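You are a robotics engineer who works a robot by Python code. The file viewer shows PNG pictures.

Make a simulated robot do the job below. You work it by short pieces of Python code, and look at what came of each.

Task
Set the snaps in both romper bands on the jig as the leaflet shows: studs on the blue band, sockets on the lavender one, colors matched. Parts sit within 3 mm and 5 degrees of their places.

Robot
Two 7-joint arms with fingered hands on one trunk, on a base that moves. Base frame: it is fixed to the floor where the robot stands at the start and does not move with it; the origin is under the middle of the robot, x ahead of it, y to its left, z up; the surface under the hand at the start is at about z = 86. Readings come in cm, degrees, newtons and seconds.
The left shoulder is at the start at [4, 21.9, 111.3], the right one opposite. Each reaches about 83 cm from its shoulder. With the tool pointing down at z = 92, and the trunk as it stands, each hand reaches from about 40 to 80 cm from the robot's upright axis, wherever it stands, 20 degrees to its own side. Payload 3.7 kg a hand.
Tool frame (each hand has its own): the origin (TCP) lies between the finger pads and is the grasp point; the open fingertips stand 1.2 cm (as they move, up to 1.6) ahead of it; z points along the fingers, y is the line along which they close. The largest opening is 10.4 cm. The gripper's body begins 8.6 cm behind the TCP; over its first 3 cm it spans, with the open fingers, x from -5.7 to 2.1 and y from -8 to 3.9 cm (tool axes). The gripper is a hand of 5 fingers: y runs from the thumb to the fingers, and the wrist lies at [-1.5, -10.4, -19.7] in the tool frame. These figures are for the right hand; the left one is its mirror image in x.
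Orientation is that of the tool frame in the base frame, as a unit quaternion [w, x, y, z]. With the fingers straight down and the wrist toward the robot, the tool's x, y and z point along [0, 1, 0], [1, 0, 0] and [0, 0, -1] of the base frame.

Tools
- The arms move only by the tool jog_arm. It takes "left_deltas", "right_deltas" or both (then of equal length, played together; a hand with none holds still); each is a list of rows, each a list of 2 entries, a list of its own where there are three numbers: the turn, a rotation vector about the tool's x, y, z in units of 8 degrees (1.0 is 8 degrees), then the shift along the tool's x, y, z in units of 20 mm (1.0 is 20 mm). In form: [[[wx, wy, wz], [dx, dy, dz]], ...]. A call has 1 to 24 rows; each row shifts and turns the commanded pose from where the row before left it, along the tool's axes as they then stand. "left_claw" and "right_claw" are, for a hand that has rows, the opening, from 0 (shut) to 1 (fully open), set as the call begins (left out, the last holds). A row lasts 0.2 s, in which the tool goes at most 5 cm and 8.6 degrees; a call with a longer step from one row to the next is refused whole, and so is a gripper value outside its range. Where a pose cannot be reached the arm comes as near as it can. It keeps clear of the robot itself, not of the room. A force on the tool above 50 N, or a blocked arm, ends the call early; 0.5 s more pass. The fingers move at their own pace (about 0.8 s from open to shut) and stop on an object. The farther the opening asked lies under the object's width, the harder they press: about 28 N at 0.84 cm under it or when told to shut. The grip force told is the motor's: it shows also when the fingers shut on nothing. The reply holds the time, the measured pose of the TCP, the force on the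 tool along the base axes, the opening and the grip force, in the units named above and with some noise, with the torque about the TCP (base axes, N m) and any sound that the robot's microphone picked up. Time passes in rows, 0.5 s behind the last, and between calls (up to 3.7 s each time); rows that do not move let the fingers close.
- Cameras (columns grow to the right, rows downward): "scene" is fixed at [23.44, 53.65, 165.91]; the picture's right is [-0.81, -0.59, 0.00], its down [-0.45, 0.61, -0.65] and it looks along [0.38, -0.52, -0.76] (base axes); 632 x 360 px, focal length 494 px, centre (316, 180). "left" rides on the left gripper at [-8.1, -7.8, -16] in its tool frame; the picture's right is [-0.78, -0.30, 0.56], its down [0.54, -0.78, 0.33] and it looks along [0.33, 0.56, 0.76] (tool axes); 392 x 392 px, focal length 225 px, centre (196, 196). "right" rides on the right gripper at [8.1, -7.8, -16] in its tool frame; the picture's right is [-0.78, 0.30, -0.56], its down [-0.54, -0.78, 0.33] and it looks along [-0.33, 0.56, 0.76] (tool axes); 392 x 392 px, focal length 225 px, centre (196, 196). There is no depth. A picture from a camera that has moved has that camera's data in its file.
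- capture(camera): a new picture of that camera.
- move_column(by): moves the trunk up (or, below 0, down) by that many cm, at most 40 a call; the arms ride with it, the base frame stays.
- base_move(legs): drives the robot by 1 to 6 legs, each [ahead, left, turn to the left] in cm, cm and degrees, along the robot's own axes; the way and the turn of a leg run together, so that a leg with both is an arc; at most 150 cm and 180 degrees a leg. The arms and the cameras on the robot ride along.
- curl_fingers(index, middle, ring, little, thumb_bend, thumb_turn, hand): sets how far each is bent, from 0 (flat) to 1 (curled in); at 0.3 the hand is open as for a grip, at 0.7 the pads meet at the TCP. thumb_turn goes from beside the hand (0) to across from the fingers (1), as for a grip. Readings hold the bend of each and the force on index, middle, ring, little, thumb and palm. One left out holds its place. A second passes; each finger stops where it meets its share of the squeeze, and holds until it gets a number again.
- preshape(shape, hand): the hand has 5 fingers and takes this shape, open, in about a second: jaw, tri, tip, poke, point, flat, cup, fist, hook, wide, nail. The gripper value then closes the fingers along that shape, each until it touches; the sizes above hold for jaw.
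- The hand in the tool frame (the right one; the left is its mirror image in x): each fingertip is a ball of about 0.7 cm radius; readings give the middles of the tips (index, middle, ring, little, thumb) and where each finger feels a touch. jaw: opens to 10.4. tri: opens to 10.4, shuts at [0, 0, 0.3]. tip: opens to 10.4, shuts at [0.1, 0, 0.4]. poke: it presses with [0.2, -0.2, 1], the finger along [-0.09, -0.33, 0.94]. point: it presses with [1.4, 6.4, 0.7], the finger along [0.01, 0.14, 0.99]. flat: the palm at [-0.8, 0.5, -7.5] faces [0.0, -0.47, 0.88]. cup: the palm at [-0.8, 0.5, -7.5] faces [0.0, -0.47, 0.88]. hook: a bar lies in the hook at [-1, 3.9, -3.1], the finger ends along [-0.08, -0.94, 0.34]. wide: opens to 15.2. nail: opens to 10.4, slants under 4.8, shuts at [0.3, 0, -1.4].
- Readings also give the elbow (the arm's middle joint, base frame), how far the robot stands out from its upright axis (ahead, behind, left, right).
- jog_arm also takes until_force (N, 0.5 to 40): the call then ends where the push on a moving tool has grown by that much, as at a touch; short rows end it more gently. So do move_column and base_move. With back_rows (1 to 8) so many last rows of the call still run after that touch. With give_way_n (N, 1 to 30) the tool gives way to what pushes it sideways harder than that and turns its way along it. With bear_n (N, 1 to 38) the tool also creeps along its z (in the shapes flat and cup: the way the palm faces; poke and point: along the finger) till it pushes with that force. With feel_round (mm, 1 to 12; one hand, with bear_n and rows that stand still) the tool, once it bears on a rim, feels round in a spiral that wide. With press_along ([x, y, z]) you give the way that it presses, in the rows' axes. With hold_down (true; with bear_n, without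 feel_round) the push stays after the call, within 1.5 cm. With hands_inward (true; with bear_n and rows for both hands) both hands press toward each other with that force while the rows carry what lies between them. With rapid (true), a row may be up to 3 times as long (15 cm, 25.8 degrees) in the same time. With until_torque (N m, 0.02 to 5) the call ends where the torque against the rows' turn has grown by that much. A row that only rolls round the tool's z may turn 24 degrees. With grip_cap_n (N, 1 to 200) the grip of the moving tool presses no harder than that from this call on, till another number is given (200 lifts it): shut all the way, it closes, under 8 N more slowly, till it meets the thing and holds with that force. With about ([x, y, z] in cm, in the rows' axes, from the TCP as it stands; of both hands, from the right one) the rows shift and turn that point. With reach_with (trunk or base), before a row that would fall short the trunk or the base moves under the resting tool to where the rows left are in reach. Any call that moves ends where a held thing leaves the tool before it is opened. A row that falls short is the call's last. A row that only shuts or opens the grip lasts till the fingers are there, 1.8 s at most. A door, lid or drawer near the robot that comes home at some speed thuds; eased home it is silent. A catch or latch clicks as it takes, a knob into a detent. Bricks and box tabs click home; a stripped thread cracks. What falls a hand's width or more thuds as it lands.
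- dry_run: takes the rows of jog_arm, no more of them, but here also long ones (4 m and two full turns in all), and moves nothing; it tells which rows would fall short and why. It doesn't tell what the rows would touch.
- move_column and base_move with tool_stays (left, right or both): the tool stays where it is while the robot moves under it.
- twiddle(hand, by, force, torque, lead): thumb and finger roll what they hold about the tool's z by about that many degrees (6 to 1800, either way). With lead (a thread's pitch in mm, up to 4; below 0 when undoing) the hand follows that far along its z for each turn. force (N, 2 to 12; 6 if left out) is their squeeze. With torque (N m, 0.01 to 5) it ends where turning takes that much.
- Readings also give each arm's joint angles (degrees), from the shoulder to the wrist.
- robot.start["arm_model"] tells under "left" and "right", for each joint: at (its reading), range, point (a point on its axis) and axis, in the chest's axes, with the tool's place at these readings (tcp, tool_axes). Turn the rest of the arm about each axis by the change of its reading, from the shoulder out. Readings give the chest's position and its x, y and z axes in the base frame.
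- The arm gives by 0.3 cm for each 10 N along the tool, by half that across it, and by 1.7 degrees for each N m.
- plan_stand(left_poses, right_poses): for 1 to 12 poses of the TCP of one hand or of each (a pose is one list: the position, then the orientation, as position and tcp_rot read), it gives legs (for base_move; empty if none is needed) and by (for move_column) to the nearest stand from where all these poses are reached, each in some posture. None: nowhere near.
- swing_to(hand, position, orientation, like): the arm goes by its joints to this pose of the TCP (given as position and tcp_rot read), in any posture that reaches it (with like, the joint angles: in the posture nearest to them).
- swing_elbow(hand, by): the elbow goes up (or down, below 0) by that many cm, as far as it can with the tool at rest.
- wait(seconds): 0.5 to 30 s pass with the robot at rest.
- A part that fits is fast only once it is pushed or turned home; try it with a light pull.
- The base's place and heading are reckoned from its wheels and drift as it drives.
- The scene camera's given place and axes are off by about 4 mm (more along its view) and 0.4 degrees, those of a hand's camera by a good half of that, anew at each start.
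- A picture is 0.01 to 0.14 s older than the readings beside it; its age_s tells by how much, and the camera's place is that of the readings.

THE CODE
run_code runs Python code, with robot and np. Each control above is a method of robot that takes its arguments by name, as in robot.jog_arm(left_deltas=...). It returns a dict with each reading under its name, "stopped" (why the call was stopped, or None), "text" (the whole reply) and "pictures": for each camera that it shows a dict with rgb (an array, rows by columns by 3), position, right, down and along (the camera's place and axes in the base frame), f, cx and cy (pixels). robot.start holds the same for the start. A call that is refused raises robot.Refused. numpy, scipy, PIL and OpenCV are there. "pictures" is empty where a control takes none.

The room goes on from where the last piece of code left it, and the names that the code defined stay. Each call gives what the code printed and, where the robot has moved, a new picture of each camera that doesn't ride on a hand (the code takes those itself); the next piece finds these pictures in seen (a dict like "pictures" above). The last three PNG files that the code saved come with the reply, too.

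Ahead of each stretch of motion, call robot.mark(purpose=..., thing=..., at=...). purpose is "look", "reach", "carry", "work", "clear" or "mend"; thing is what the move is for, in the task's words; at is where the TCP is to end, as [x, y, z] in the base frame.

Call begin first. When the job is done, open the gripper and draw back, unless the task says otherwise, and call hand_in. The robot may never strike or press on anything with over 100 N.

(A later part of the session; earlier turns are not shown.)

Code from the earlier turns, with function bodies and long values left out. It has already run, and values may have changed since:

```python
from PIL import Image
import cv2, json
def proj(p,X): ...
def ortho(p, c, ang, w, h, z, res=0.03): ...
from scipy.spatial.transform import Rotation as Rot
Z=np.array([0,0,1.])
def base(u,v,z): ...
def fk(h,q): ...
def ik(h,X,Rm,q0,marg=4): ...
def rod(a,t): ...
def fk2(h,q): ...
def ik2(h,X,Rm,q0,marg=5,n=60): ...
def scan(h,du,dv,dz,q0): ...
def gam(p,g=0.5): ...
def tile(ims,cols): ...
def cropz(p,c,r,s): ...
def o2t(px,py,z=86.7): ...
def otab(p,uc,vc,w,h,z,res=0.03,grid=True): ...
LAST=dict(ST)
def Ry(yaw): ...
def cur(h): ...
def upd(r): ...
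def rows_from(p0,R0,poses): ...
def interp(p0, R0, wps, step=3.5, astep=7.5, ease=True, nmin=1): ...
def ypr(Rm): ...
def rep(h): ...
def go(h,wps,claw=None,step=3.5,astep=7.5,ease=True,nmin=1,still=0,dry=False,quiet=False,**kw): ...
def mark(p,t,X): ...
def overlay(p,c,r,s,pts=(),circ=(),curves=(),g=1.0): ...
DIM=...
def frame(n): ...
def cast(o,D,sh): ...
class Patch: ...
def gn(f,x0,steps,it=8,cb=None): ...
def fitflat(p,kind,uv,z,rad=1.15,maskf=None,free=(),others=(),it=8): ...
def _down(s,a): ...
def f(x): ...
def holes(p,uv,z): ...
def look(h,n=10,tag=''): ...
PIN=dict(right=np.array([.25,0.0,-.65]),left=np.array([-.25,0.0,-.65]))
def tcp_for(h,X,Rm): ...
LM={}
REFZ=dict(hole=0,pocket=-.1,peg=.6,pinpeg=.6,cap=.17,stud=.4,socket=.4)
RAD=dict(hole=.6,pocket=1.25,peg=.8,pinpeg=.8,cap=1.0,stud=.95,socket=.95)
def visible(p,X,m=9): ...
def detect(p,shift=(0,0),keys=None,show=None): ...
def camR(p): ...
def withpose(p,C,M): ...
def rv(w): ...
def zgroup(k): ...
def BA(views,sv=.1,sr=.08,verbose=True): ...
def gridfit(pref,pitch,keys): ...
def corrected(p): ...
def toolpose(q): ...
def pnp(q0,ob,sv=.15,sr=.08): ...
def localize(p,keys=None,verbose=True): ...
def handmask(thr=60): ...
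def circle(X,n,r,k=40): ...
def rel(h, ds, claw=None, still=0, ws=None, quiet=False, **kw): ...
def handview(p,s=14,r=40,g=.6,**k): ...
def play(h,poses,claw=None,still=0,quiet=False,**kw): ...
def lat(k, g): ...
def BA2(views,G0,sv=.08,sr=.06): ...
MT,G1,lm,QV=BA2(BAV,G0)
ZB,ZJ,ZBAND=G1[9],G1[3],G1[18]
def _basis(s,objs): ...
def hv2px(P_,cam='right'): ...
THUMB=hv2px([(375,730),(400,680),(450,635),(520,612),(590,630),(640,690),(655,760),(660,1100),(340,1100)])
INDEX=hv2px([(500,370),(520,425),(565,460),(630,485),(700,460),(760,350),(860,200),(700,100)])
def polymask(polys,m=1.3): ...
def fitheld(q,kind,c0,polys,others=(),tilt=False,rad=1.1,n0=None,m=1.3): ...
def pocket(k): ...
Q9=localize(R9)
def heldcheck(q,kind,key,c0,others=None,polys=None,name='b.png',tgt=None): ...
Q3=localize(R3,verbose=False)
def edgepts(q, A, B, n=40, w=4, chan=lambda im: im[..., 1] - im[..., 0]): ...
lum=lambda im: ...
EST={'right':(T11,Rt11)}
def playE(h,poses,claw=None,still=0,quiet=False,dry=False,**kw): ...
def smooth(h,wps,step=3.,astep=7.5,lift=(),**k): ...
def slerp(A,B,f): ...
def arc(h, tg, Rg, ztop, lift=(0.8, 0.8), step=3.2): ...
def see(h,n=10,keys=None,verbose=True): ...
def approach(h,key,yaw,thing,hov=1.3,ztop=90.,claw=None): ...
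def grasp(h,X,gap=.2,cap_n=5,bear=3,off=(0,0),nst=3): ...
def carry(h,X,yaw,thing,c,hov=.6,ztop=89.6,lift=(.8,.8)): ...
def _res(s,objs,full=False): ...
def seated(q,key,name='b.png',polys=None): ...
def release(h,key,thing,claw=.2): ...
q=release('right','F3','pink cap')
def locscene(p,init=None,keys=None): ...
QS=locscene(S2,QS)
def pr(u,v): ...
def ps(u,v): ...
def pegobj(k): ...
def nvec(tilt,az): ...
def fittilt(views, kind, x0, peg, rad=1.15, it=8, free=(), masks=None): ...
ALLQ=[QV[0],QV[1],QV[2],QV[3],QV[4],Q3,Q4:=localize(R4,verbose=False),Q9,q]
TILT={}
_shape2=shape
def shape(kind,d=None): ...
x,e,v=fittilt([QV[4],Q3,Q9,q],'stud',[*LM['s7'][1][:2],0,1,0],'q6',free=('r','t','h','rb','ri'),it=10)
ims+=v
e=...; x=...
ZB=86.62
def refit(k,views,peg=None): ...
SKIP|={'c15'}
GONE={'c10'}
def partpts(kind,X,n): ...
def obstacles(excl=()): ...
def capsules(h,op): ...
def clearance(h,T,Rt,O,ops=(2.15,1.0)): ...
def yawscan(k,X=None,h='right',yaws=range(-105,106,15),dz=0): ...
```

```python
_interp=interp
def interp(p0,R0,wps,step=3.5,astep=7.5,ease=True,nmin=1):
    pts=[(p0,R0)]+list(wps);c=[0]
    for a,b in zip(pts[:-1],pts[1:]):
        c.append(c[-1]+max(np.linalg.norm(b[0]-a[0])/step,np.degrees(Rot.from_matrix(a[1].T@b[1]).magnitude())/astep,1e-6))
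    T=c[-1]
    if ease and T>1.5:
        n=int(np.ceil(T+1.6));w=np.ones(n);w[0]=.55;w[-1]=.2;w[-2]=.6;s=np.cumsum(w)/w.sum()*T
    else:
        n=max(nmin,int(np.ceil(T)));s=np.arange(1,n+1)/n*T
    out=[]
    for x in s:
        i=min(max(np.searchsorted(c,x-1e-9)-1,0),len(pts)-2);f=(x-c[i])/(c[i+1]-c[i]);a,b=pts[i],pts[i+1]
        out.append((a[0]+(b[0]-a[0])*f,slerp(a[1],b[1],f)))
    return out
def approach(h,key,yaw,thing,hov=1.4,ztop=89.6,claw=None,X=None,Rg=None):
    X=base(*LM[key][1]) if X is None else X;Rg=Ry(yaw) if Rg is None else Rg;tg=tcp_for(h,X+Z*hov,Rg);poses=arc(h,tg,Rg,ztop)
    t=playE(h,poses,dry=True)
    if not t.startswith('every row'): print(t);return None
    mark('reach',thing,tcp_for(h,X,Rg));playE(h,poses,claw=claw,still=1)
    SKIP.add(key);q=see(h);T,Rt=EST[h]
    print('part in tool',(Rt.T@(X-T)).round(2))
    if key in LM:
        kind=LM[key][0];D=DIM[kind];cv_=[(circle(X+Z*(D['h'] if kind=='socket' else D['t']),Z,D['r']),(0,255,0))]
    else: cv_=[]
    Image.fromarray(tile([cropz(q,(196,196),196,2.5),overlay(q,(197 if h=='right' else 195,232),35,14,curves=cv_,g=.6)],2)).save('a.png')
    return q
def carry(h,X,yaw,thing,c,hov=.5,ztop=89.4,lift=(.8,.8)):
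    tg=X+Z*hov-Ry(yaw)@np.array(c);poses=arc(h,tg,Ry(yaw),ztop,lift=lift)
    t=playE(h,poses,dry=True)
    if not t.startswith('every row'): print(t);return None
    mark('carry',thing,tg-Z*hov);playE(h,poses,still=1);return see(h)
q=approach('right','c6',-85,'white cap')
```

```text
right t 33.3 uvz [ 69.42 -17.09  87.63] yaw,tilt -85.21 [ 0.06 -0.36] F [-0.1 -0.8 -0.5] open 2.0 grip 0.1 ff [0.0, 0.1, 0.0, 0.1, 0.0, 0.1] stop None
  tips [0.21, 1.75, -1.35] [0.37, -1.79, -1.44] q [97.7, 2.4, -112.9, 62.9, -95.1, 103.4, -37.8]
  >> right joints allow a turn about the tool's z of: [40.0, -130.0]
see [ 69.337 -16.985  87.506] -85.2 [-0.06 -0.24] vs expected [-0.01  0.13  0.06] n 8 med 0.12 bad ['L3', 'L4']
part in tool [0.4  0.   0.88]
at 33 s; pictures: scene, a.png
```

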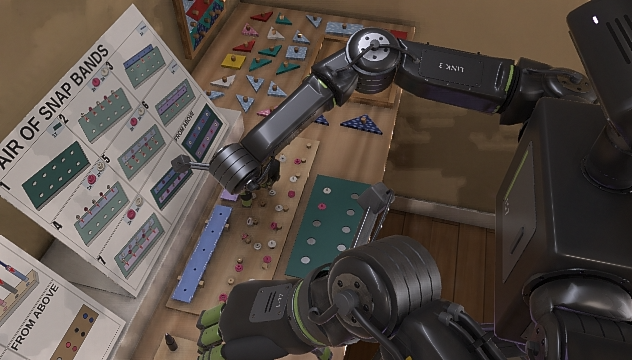

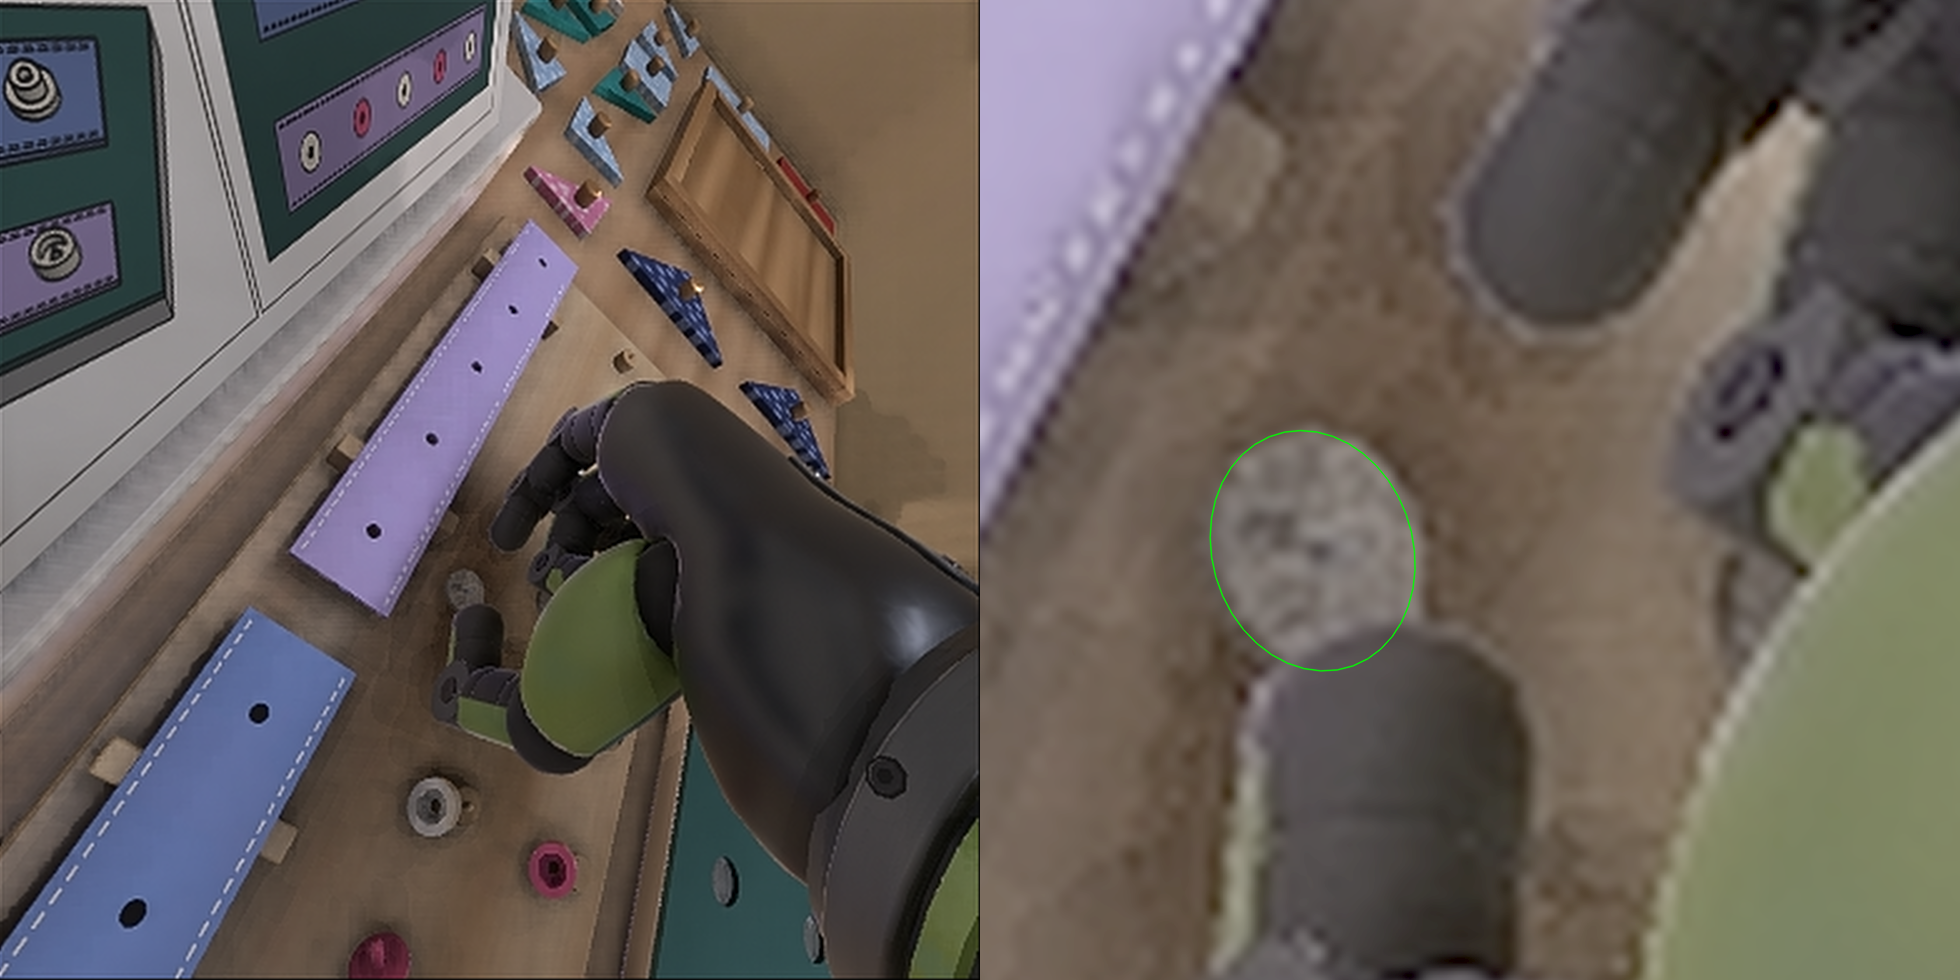

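```python
Qc6=q
def holding(h): return LAST[h+'_opening']>.55 and min(LAST[h+'_finger forces'][0],LAST[h+'_finger forces'][4])>2
ok=grasp('right',base(*LM['c6'][1]))
if ok and holding('right'):
    GONE.add('c6');qg=see('right');print('board in tool',EST['right'][0][2]-ZB)
    print(fitheld(qg,'cap',(.4,-.12,-.57),[THUMB+[0,.5],INDEX],tilt=True)[:2])
    q=carry('right',base(*LM['F2'][1]),-45,'white cap',(.43,-.11,-.57))
    SKIP.add('F2');x,d=heldcheck(q,'cap','F2',(.42,-.1,-.58))
```

```text
right t 34.6 uvz [ 69.39 -17.27  86.1 ] yaw,tilt -85.1 [ 0.19 -0.26] F [-0.6  0.2  3.6] open 2.06 grip 0.1 ff [2.9, 0.0, 0.0, 0.1, 0.9, 0.0] stop None
  tips [0.17, 1.8, -1.41] [0.37, -1.79, -1.44] q [96.2, 2.3, -113.6, 62.6, -96.0, 102.1, -37.3]
  >> right_touch: [[0.6, 1.36, -0.71], -, -, -, [0.15, -1.75, -0.7]]
  >> right joints allow a turn about the tool's z of: [40.0, -120.0]
right t 36.1 uvz [ 69.35 -17.27  86.08] yaw,tilt -85.1 [ 0.19 -0.26] F [-1.  -1.3  3.1] open 1.0 grip 5.0 ff [6.9, 0.0, 0.0, 0.1, 4.7, 0.0] stop None
  tips [0.41, 1.07, -1.43] [0.31, -1.44, -1.47] q [96.2, 2.2, -113.6, 62.7, -95.9, 102.1, -37.3]
  >> right_touch: [[0.29, 0.89, -0.78], -, -, -, [0.13, -0.93, -0.88]]
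  >> right joints allow a turn about the tool's z of: [40.0, -120.0]
see [ 69.329 -17.108  86.146] -85.16 [ 0.41 -0.48] vs expected [-0.02  0.    0.09] n 7 med 0.36 bad ['L0', 'L1']
board in tool -0.4744879722441908
(array([ 0.38315416,  0.04525394, -0.15481908, -0.29928319]), np.float64(5.177061885202032))
right t 38.5 uvz [ 55.16 -13.51  87.27] yaw,tilt -44.95 [-0.2   0.43] F [ 0.1  0.8 -0.4] open 0.9 grip 4.5 ff [3.8, 0.0, 0.0, 0.0, 4.6, 0.1] stop None
  tips [0.45, 1.06, -1.26] [0.31, -1.44, -1.47] q [104.3, 11.8, -112.3, 114.2, -105.6, 97.0, -33.5]
  >> right_touch: [[0.06, 0.51, -0.84], -, -, -, [0.11, -0.9, -0.93]]
  >> right joints allow a turn about the tool's z of: [240.0, -100.0]
see [ 55.114 -13.587  87.274] -44.8 [-0.16  0.54] vs expected [ 0.03 -0.11 -0.14] n 19 med 0.13 bad []
held [ 0.229 -0.083] 4.7 tilted fit [ 0.256 -0.107  0.062 -0.086] 4.7 to target (tool) [ 0.265 -0.125  0.37 ]
at 39 s; pictures: scene, b.png
```

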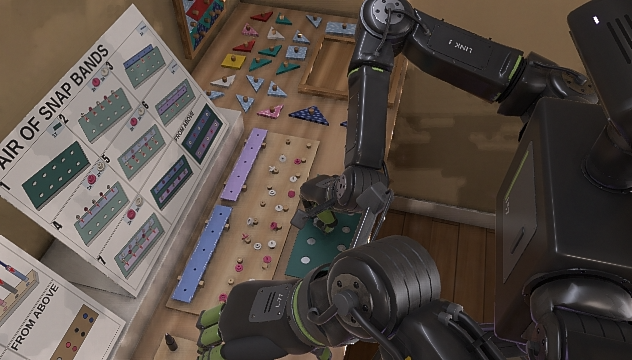

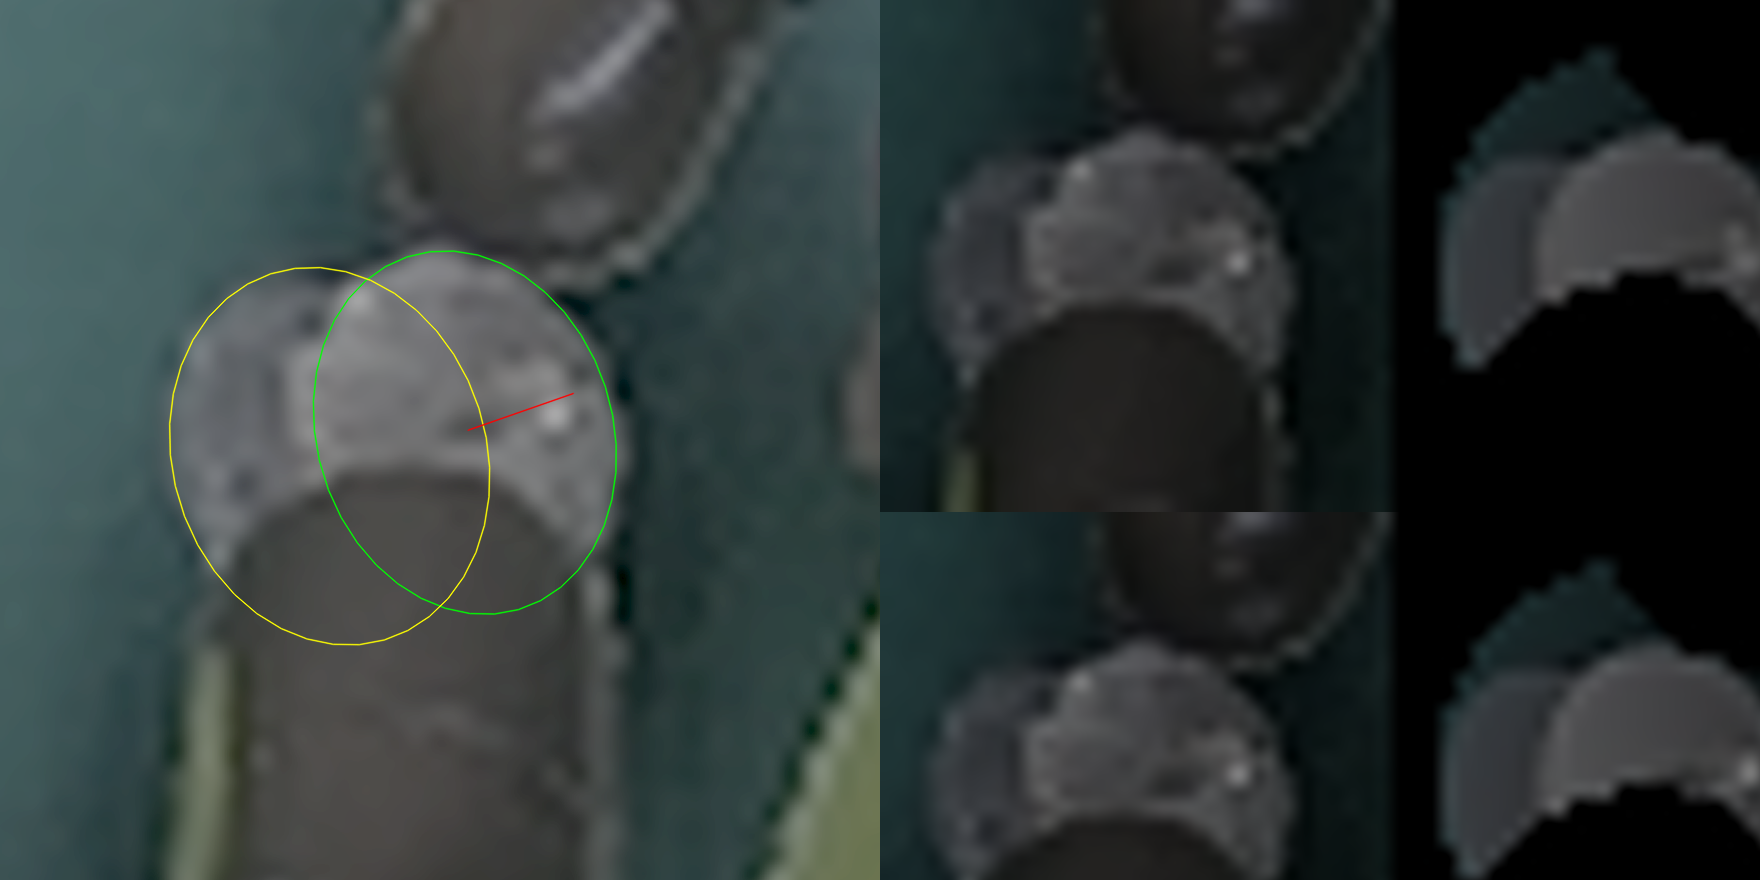

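```python
def detect(p,shift=(0,0),keys=None,show=None):
    ob={};g=p['rgb'].astype(float).mean(-1)
    for k,(kind,X) in LM.items():
        if k in SKIP or k in GONE or (k[0] in 'LB' and k[0] in GONE) or (keys is not None and not keys(k)):continue
        X0=X+np.array([*shift,0]);x0=X0[:2]
        if not visible(p,base(*X0),6 if p['cam']=='scene' else 10):continue
        if kind=='hole':
            o=ortho(p,base(*X0),21.7,1.3,1.3,X0[2],.05).astype(float).mean(-1);o=cv2.GaussianBlur(o,(0,0),2.5);j,i=np.unravel_index(o.argmin(),o.shape)
            x0=X0[:2]-np.array([j-o.shape[0]/2,i-o.shape[1]/2])*.05
        x,e,v=fitflat(p,kind,x0,X0[2],rad=RAD[kind],it=6)
        if np.linalg.norm(x-X0[:2])>.45: continue
        ob[k]=(proj(p,base(x[0],x[1],X[2]+REFZ[kind])),e,x-X0[:2])
    return ob
r=rel('right',[(d[0],d[1],.1),(0,0,.12)],still=2,bear_n=1.2)
q=see('right');T,Rt=EST['right'];print('jig top in tool',T[2]-ZJ)
x,d=heldcheck(q,'cap','F2',(.25,-.09,-.58))
```

```text
right t 39.5 uvz [ 55.26 -13.34  87.06] yaw,tilt -44.95 [-0.2   0.43] F [-0.6  0.1  1.6] open 0.91 grip 4.8 ff [6.8, 0.1, 0.0, 0.0, 5.5, 0.1] stop None
  tips [0.45, 1.06, -1.26] [0.31, -1.44, -1.47] q [103.9, 11.1, -112.4, 113.4, -105.9, 96.9, -33.5]
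  >> right_touch: [[0.34, 0.93, -0.71], -, -, -, [0.05, -0.94, -0.89]]
  >> right joints allow a turn about the tool's z of: [240.0, -100.0]
see [ 55.217 -13.28   86.983] -44.87 [-0.12  0.58] vs expected [ 0.1   0.31 -0.29] n 19 med 0.07 bad ['s14']
jig top in tool -0.5048625889961187
held [ 0.245 -0.084] 4.6 tilted fit [ 0.214 -0.096  0.094  0.029] 4.3 to target (tool) [-0.041  0.016  0.077]
at 40 s; pictures: scene, b.png
```

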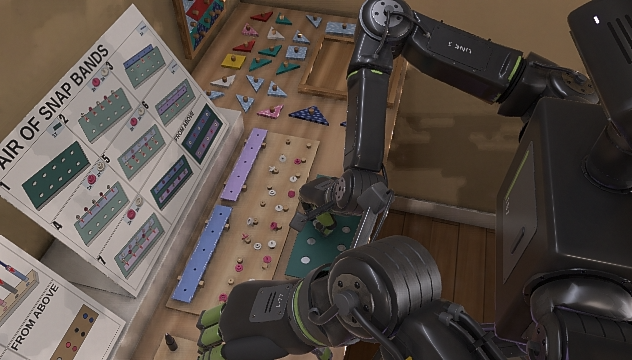

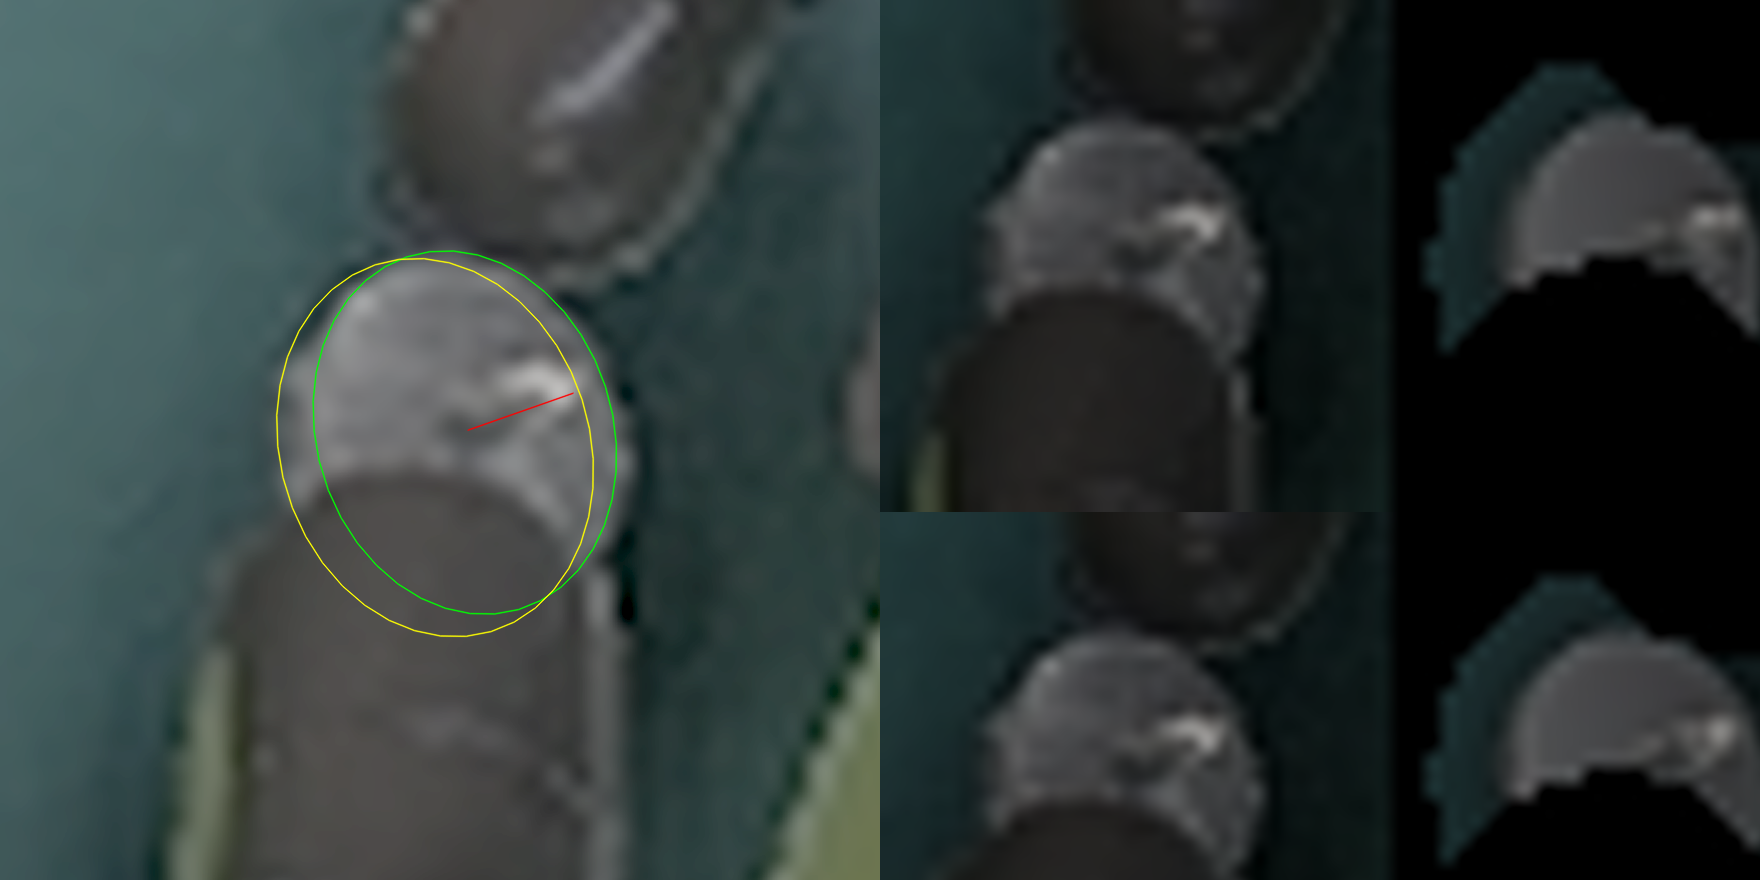

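```python
q=release('right','F2','white cap')
```

```text
right t 40.7 uvz [ 55.24 -13.34  87.02] yaw,tilt -44.95 [-0.2   0.43] F [-0.8  0.5  2.5] open 2.02 grip 0.1 ff [1.8, 0.1, 0.1, 0.0, 0.1, 0.0] stop None
  tips [0.3, 1.77, -1.37] [0.3, -1.96, -1.47] q [103.8, 11.1, -112.5, 113.4, -105.9, 96.9, -33.5]
  >> right_touch: [[0.57, 1.46, -0.69], -, -, -, -]
  >> right joints allow a turn about the tool's z of: [240.0, -100.0]
see [ 55.211 -13.292  86.942] -44.89 [-0.19  0.57] vs expected [-0.01 -0.01 -0.04] n 19 med 0.11 bad []
F2 seated fit uv offset [-0.001  0.   ] 4.6
at 41 s; pictures: scene, b.png
```

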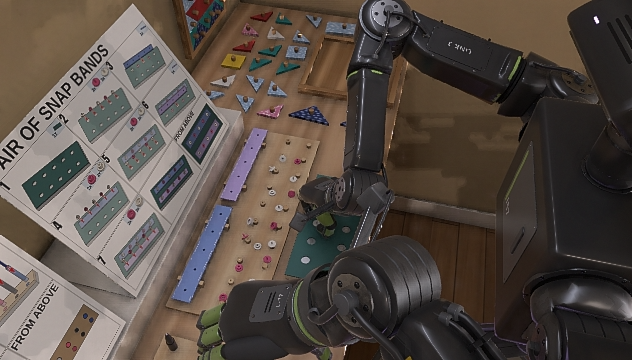

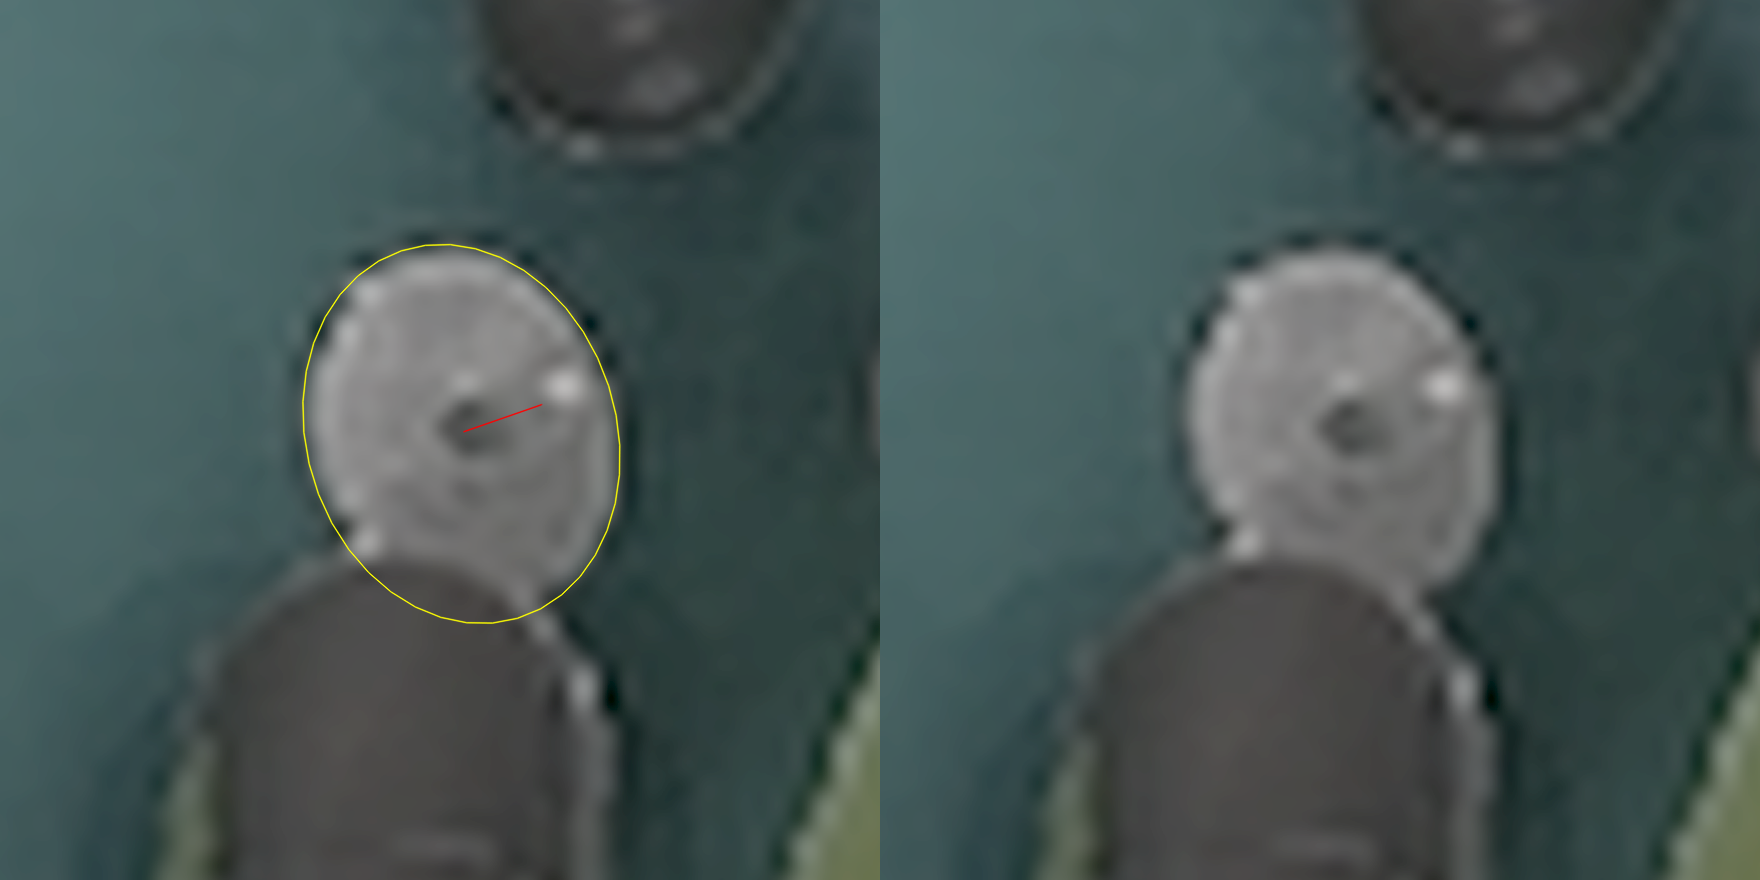

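```python
QF2=q
Image.fromarray(otab(q,65,-8,22,14,ZB+.2,.014)).save('a.png')
LM['c13'][1][:2]=(62.25,-3.2)
for k,peg in [('c13','p2'),('c15',None),('s14',None)]: refit(k,[QV[1],QV[3],QS,q],peg)
for k,kind in [('c4','cap'),('k5','socket'),('k16','socket'),('c18','cap')]:
    x,e,v=fittilt([QV[1],QV[2],QV[3],Qc6,q,Q9],kind,TILT[k][1],TILT[k][2],it=10);TILT[k][1]=x;print(k,x.round(2),round(e,1),len(v))
yawscan('c13',yaws=range(15,61,5));yawscan('c15')
```

```text
c13 [62.25 -3.2 ] [62.31 -3.45] 6.9 4
c15 [62.28 -6.42] [62.33 -6.44] 7.0 3
s14 [64.61 -5.35] [64.63 -5.39] 9.0 3
c4 [ 67.74  -6.9    0.66  40.32 -27.22] 7.3 4
k5 [ 67.8  -10.65   0.46  47.42  22.26] 6.6 4
k16 [ 63.11 -10.77   0.48  45.07  28.8 ] 5.4 4
c18 [ 62.08 -19.18   0.53  56.82 101.12] 5.0 4
c13  15:-0.25(jig) 20:-0.21(jig) 25:-0.13(jig) 30:-0.00(jig) 35:0.14(jig) 40:0.06(p2) 45:-0.05(p2) 50:-0.16(p2) 55:-0.27(p2) 60:-0.38(p2)
c15  -105:0.32 -90:0.07(c13) -75:0.28 -60:0.81 -45:0.88 -30:0.56 -15:0.49 0:0.45 15:0.24 30:0.21 45:0.34 60:0.66 75:0.48 90:0.07(k16) 105:0.14(k16)
at 41 s; pictures: a.png
```

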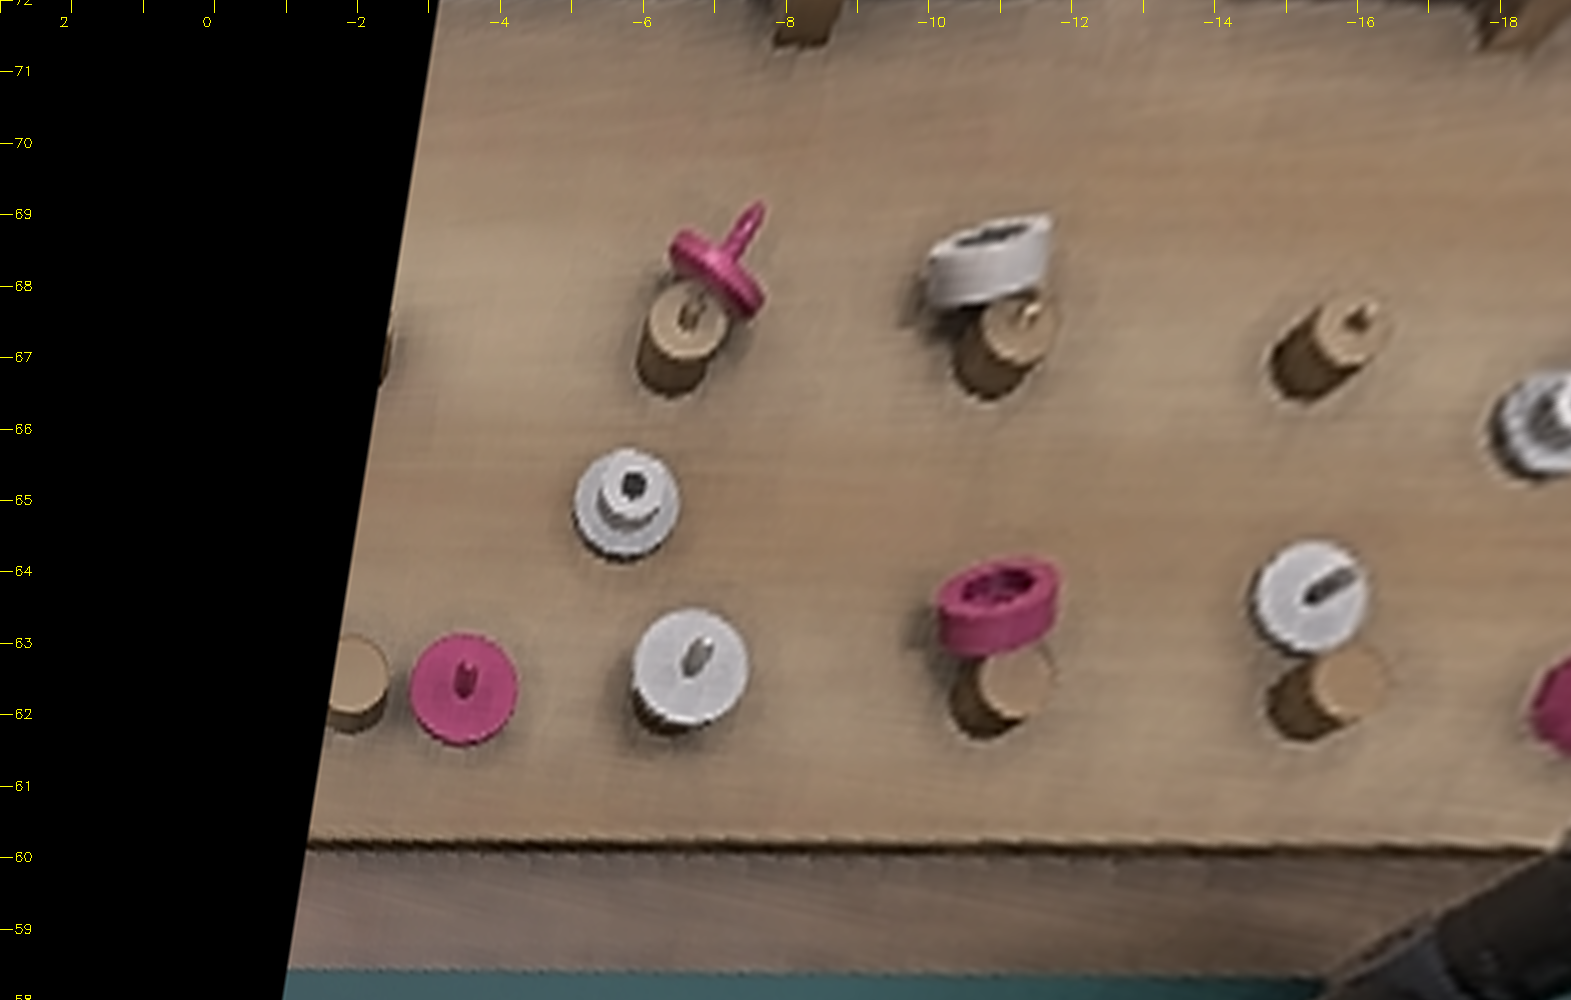

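```python
LM['s14'][1][:2]=(64.87,-5.72);refit('s14',[QF2]);refit('c13',[QF2],'p2');refit('c15',[QF2],'p3') if False else refit('c15',[QF2])
SKIP|={'p2'}
q=approach('right','c15',-45,'white cap',hov=1.3,ztop=89.0)
```

```text
s14 [64.87 -5.72] [64.97 -5.77] 5.5 1
c13 [62.31 -3.45] [62.38 -3.49] 5.9 1
c15 [62.33 -6.44] [62.33 -6.45] 6.8 1
right t 42.7 uvz [62.24 -6.77 88.2 ] yaw,tilt -44.96 [-0.09 -0.14] F [ 0.4  0.2 -0.4] open 2.15 grip 0.0 ff [0.0, 0.0, 0.0, 0.0, 0.0, 0.0] stop None
  tips [0.28, 1.81, -1.39] [0.3, -1.96, -1.47] q [102.1, -0.2, -110.5, 89.1, -104.4, 95.2, -46.7]
  >> right joints allow a turn about the tool's z of: [250.0, -100.0]
see [62.107 -6.754 88.066] -45.01 [-0.26 -0.05] vs expected [-0.03  0.06 -0.02] n 19 med 0.13 bad ['s12']
part in tool [ 0.38 -0.06  0.7 ]
at 43 s; pictures: scene, a.png
```

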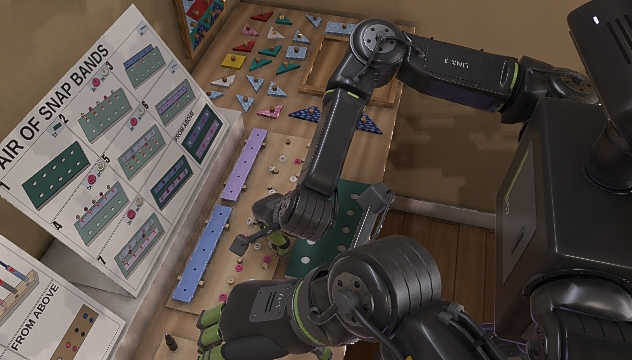

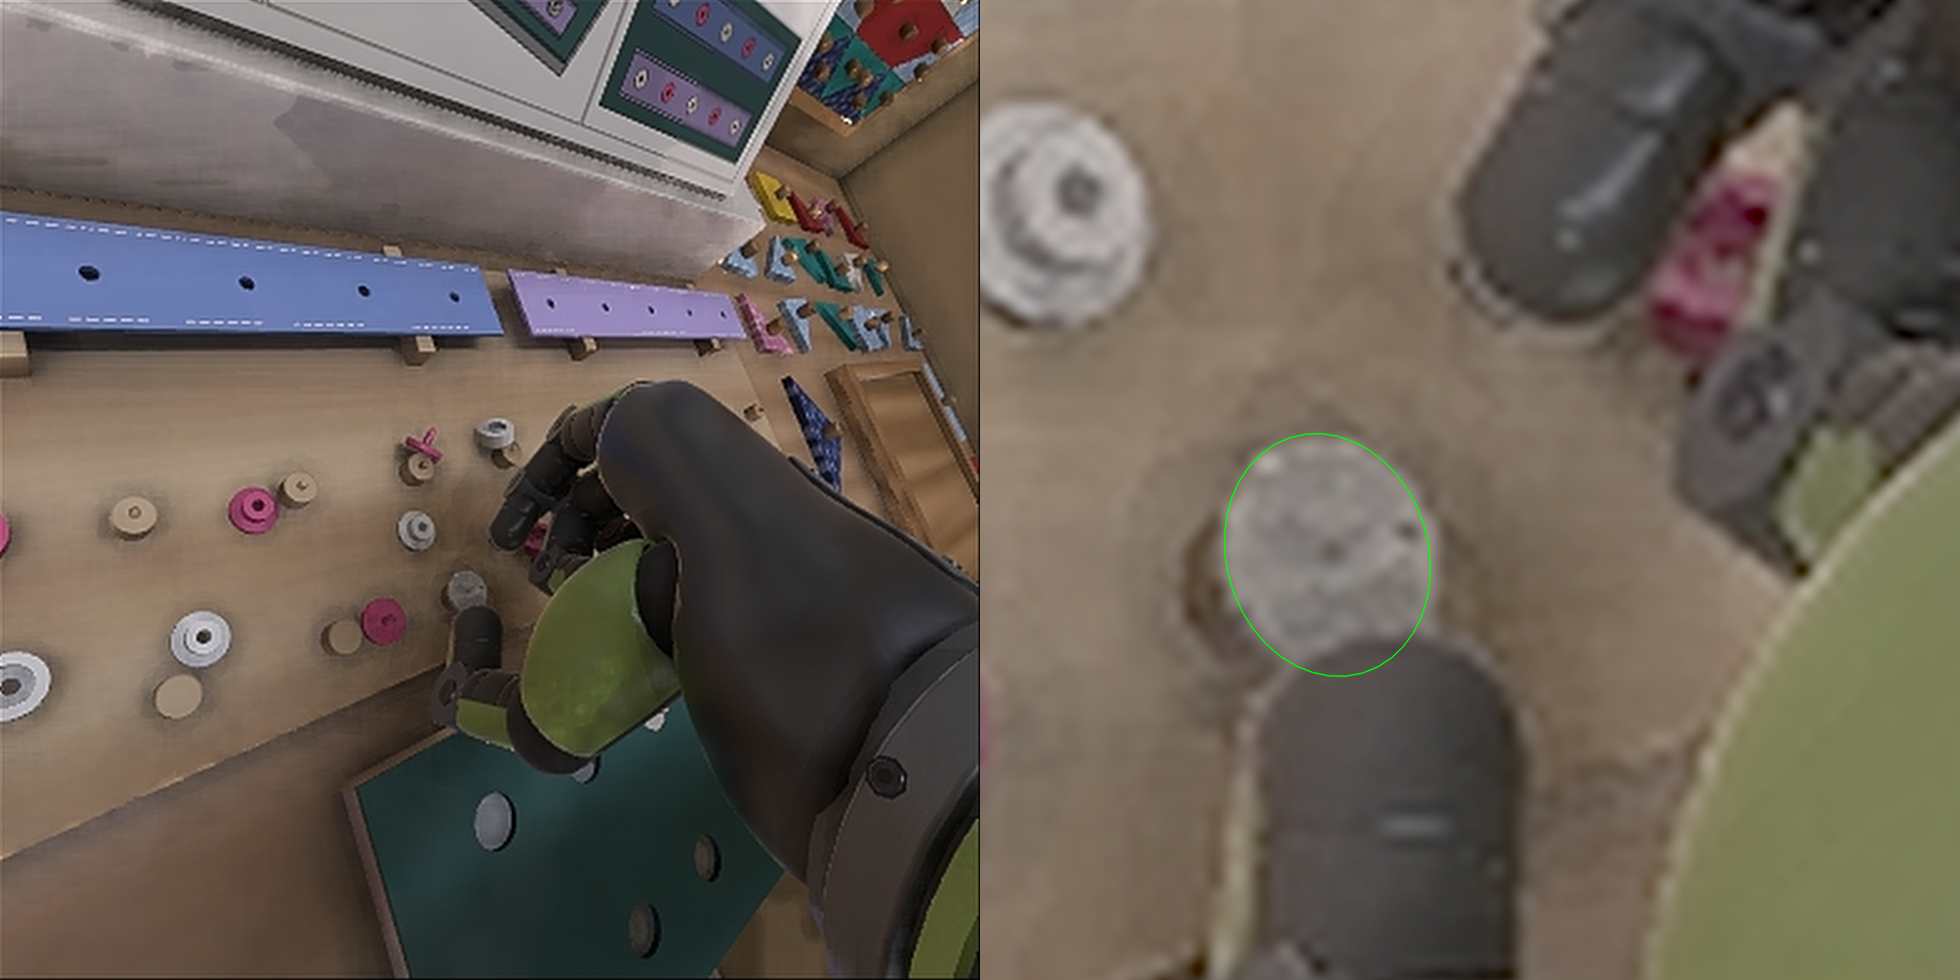

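```python
Qc15=q
def reinit(k,q,peg=None):
    kind=LM[k][0];X=LM[k][1];o=ortho(q,base(*X),21.7,2.8,2.8,X[2]+.3,.04).astype(float)
    m=((o[...,2]>o[...,0]*.9)&(o.mean(-1)>90))|((o[...,0]>1.7*o[...,1])&(o[...,2]>o[...,1]))
    m=cv2.GaussianBlur(m.astype(np.float32),(0,0),9);j,i=np.unravel_index(m.argmax(),m.shape)
    LM[k][1][:2]=X[:2]-np.array([j-o.shape[0]/2,i-o.shape[1]/2])*.04;refit(k,[q],peg)
for k,peg in [('s3','q2'),('s12','p1'),('s14',None),('c13','p2')]: reinit(k,q,peg)
pt=[Patch(QF2,base(*LM['c15'][1])+Z*.2,1.05),Patch(q,base(*LM['c15'][1])+Z*.2,1.05,polymask([THUMB+[-2,6],INDEX+[3,-6]]))]
ob=lambda x:[(base(*x),Z,shape('cap')),pegobj('p3')]
x,e=gn(lambda x:np.concatenate([p_.res(ob(x)) for p_ in pt]),LM['c15'][1],[.03]*3,8,lambda x:[p_.reweight(ob(x)) for p_ in pt]);print(x,e,LM['c15'][1])
```

```text
s3 [66.8  -0.52] [66.83 -0.6 ] 5.7 1
s12 [63.55  1.74] [63.59  1.7 ] 5.3 1
s14 [65.01 -5.69] [64.96 -5.79] 4.9 1
c13 [62.34 -3.45] [62.35 -3.53] 4.2 1
[62.31543766 -6.43561521 87.40790766] 5.900974896586417 [62.33276416 -6.44647738 87.36      ]
at 43 s; pictures: none, as the robot has not moved
```

```python
X=base(62.32,-6.44,87.38);T,Rt=EST['right'];d=Rt.T@(X-T)-np.array([.36,-.12,-.57]);print(d)
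rel('right',[(d[0],d[1],d[2]*.55),(0,0,d[2]*.35),(0,0,d[2]*.1)])
q=see('right');T,Rt=EST['right'];print('cap in tool',Rt.T@(X-T))
c=Rt.T@(X-T)
if abs(c[2]+.57)<.07 and abs(c[0]-.36)<.12:
    rel('right',[],still=5,claw=0,grip_cap_n=5);q=see('right')
    print(fitheld(q,'cap',(.36,-.12,-.57),[THUMB+[0,.5],INDEX],tilt=True)[:2])
Image.fromarray(handview(q)).save('a.png')
```

```text
[0.01571607 0.05060077 1.25475575]
right t 43.5 uvz [62.25 -6.79 86.91] yaw,tilt -44.96 [-0.2  -0.16] F [-0.6 -0.7 -0.2] open 2.15 grip 0.1 ff [0.0, 0.1, 0.0, 0.0, 0.0, 0.1] stop None
  tips [0.28, 1.81, -1.39] [0.3, -1.96, -1.47] q [100.9, -0.4, -111.5, 88.8, -105.4, 94.4, -46.1]
  >> right joints allow a turn about the tool's z of: [250.0, -100.0]
see [62.181 -6.826 86.8  ] -44.99 [-0.23 -0.06] vs expected [ 0.07 -0.07 -1.27] n 19 med 0.07 bad []
cap in tool [ 0.3694458  -0.17612601 -0.58074144]
right t 45.4 uvz [62.24 -6.79 86.89] yaw,tilt -44.96 [-0.09 -0.14] F [0.2 0.1 2. ] open 0.87 grip 5.0 ff [6.5, 0.1, 0.0, 0.1, 5.9, 0.1] stop None
  tips [0.43, 1.1, -1.23] [0.29, -1.32, -1.51] q [101.0, -0.4, -111.4, 88.8, -105.4, 94.4, -46.2]
  >> right_touch: [[0.28, 0.58, -0.85], -, -, -, [0.19, -0.8, -0.83]]
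  >> right joints allow a turn about the tool's z of: [250.0, -100.0]
see [62.182 -6.84  86.873] -45.01 [-0.23 -0.01] vs expected [ 0.   -0.01  0.07] n 19 med 0.08 bad []
(array([ 0.358716  , -0.05870346, -0.01971975, -0.01116594]), np.float64(5.129897798787412))
at 45 s; pictures: scene, a.png
```

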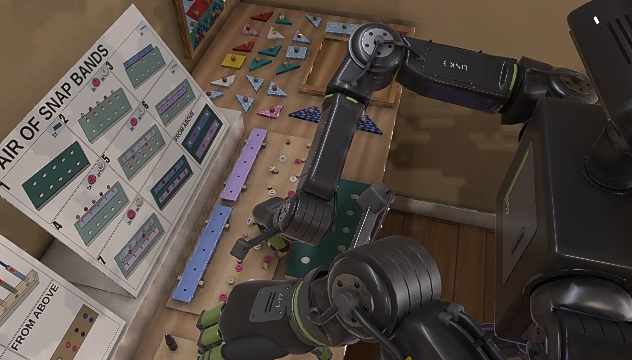

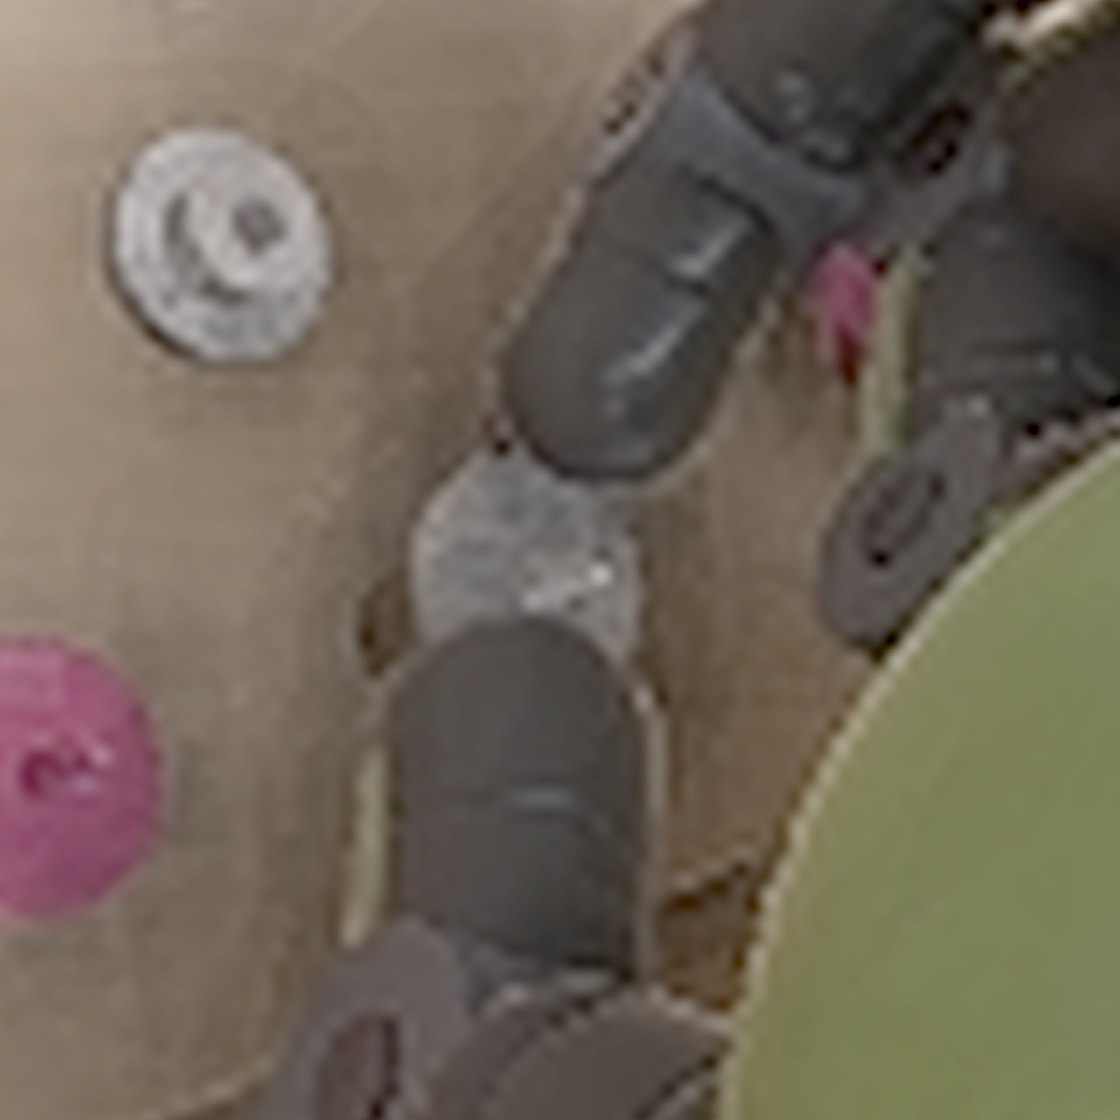

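```python
GONE.add('c15');SKIP-={'p3'}
q=carry('right',base(*LM['F0'][1]),-45,'white cap',(.36,-.08,-.55),ztop=88.6,lift=(.7,.6))
SKIP.add('F0');x,d=heldcheck(q,'cap','F0',(.36,-.08,-.55),name='a.png')
def setdown(h,key,x,d,cz=-.56):
    rel(h,[(d[0],d[1],max(d[2]-.2,0)*.5),(0,0,max(d[2]-.2,0)*.5)],still=2,bear_n=1.2)
    q=see(h);T,Rt=EST[h];print('jig top in tool',T[2]-ZJ)
    return heldcheck(q,'cap',key,(*x,cz))
if np.hypot(*d[:2])<.5: x,d=setdown('right','F0',x,d)
```

```text
right t 47.4 uvz [55.2  -5.14 87.37] yaw,tilt -44.96 [ 0.02 -0.11] F [-0.5  0.2 -0.2] open 0.86 grip 5.1 ff [5.1, 0.0, 0.0, 0.0, 4.5, 0.0] stop None
  tips [0.43, 1.1, -1.23] [0.29, -1.32, -1.51] q [96.0, -1.6, -103.8, 99.7, -107.4, 105.9, -35.4]
  >> right_touch: [[0.24, 0.64, -0.9], -, -, -, [0.04, -0.8, -0.78]]
  >> right joints allow a turn about the tool's z of: [230.0, -110.0]
see [55.112 -5.036 87.248] -44.93 [ 0.04 -0.05] vs expected [-0.08 -0.03 -0.19] n 24 med 0.1 bad ['k11']
held [ 0.361 -0.038] 4.7 tilted fit [ 0.368 -0.061  0.099 -0.043] 4.5 to target (tool) [ 0.075 -0.008  0.31 ]
right t 48.4 uvz [55.29 -5.15 87.13] yaw,tilt -44.96 [ 0.02 -0.11] F [-0.6  0.2  0.9] open 0.86 grip 5.0 ff [5.2, 0.0, 0.1, 0.1, 4.5, 0.0] stop None
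  tips [0.43, 1.1, -1.23] [0.29, -1.32, -1.51] q [95.9, -1.7, -104.1, 99.3, -107.6, 105.6, -35.5]
  >> right_touch: [[0.16, 0.61, -0.91], -, -, -, [0.0, -0.89, -0.8]]
  >> right joints allow a turn about the tool's z of: [230.0, -110.0]
see [55.228 -4.961 87.081] -44.91 [-0.06 -0.05] vs expected [ 0.12  0.08 -0.17] n 24 med 0.1 bad ['k11']
jig top in tool -0.4070154561952677
held [ 0.369 -0.036] 4.2 tilted fit [ 0.374 -0.061  0.096 -0.039] 4.1 to target (tool) [-0.068 -0.039  0.153]
at 48 s; pictures: scene, a.png, b.png
```

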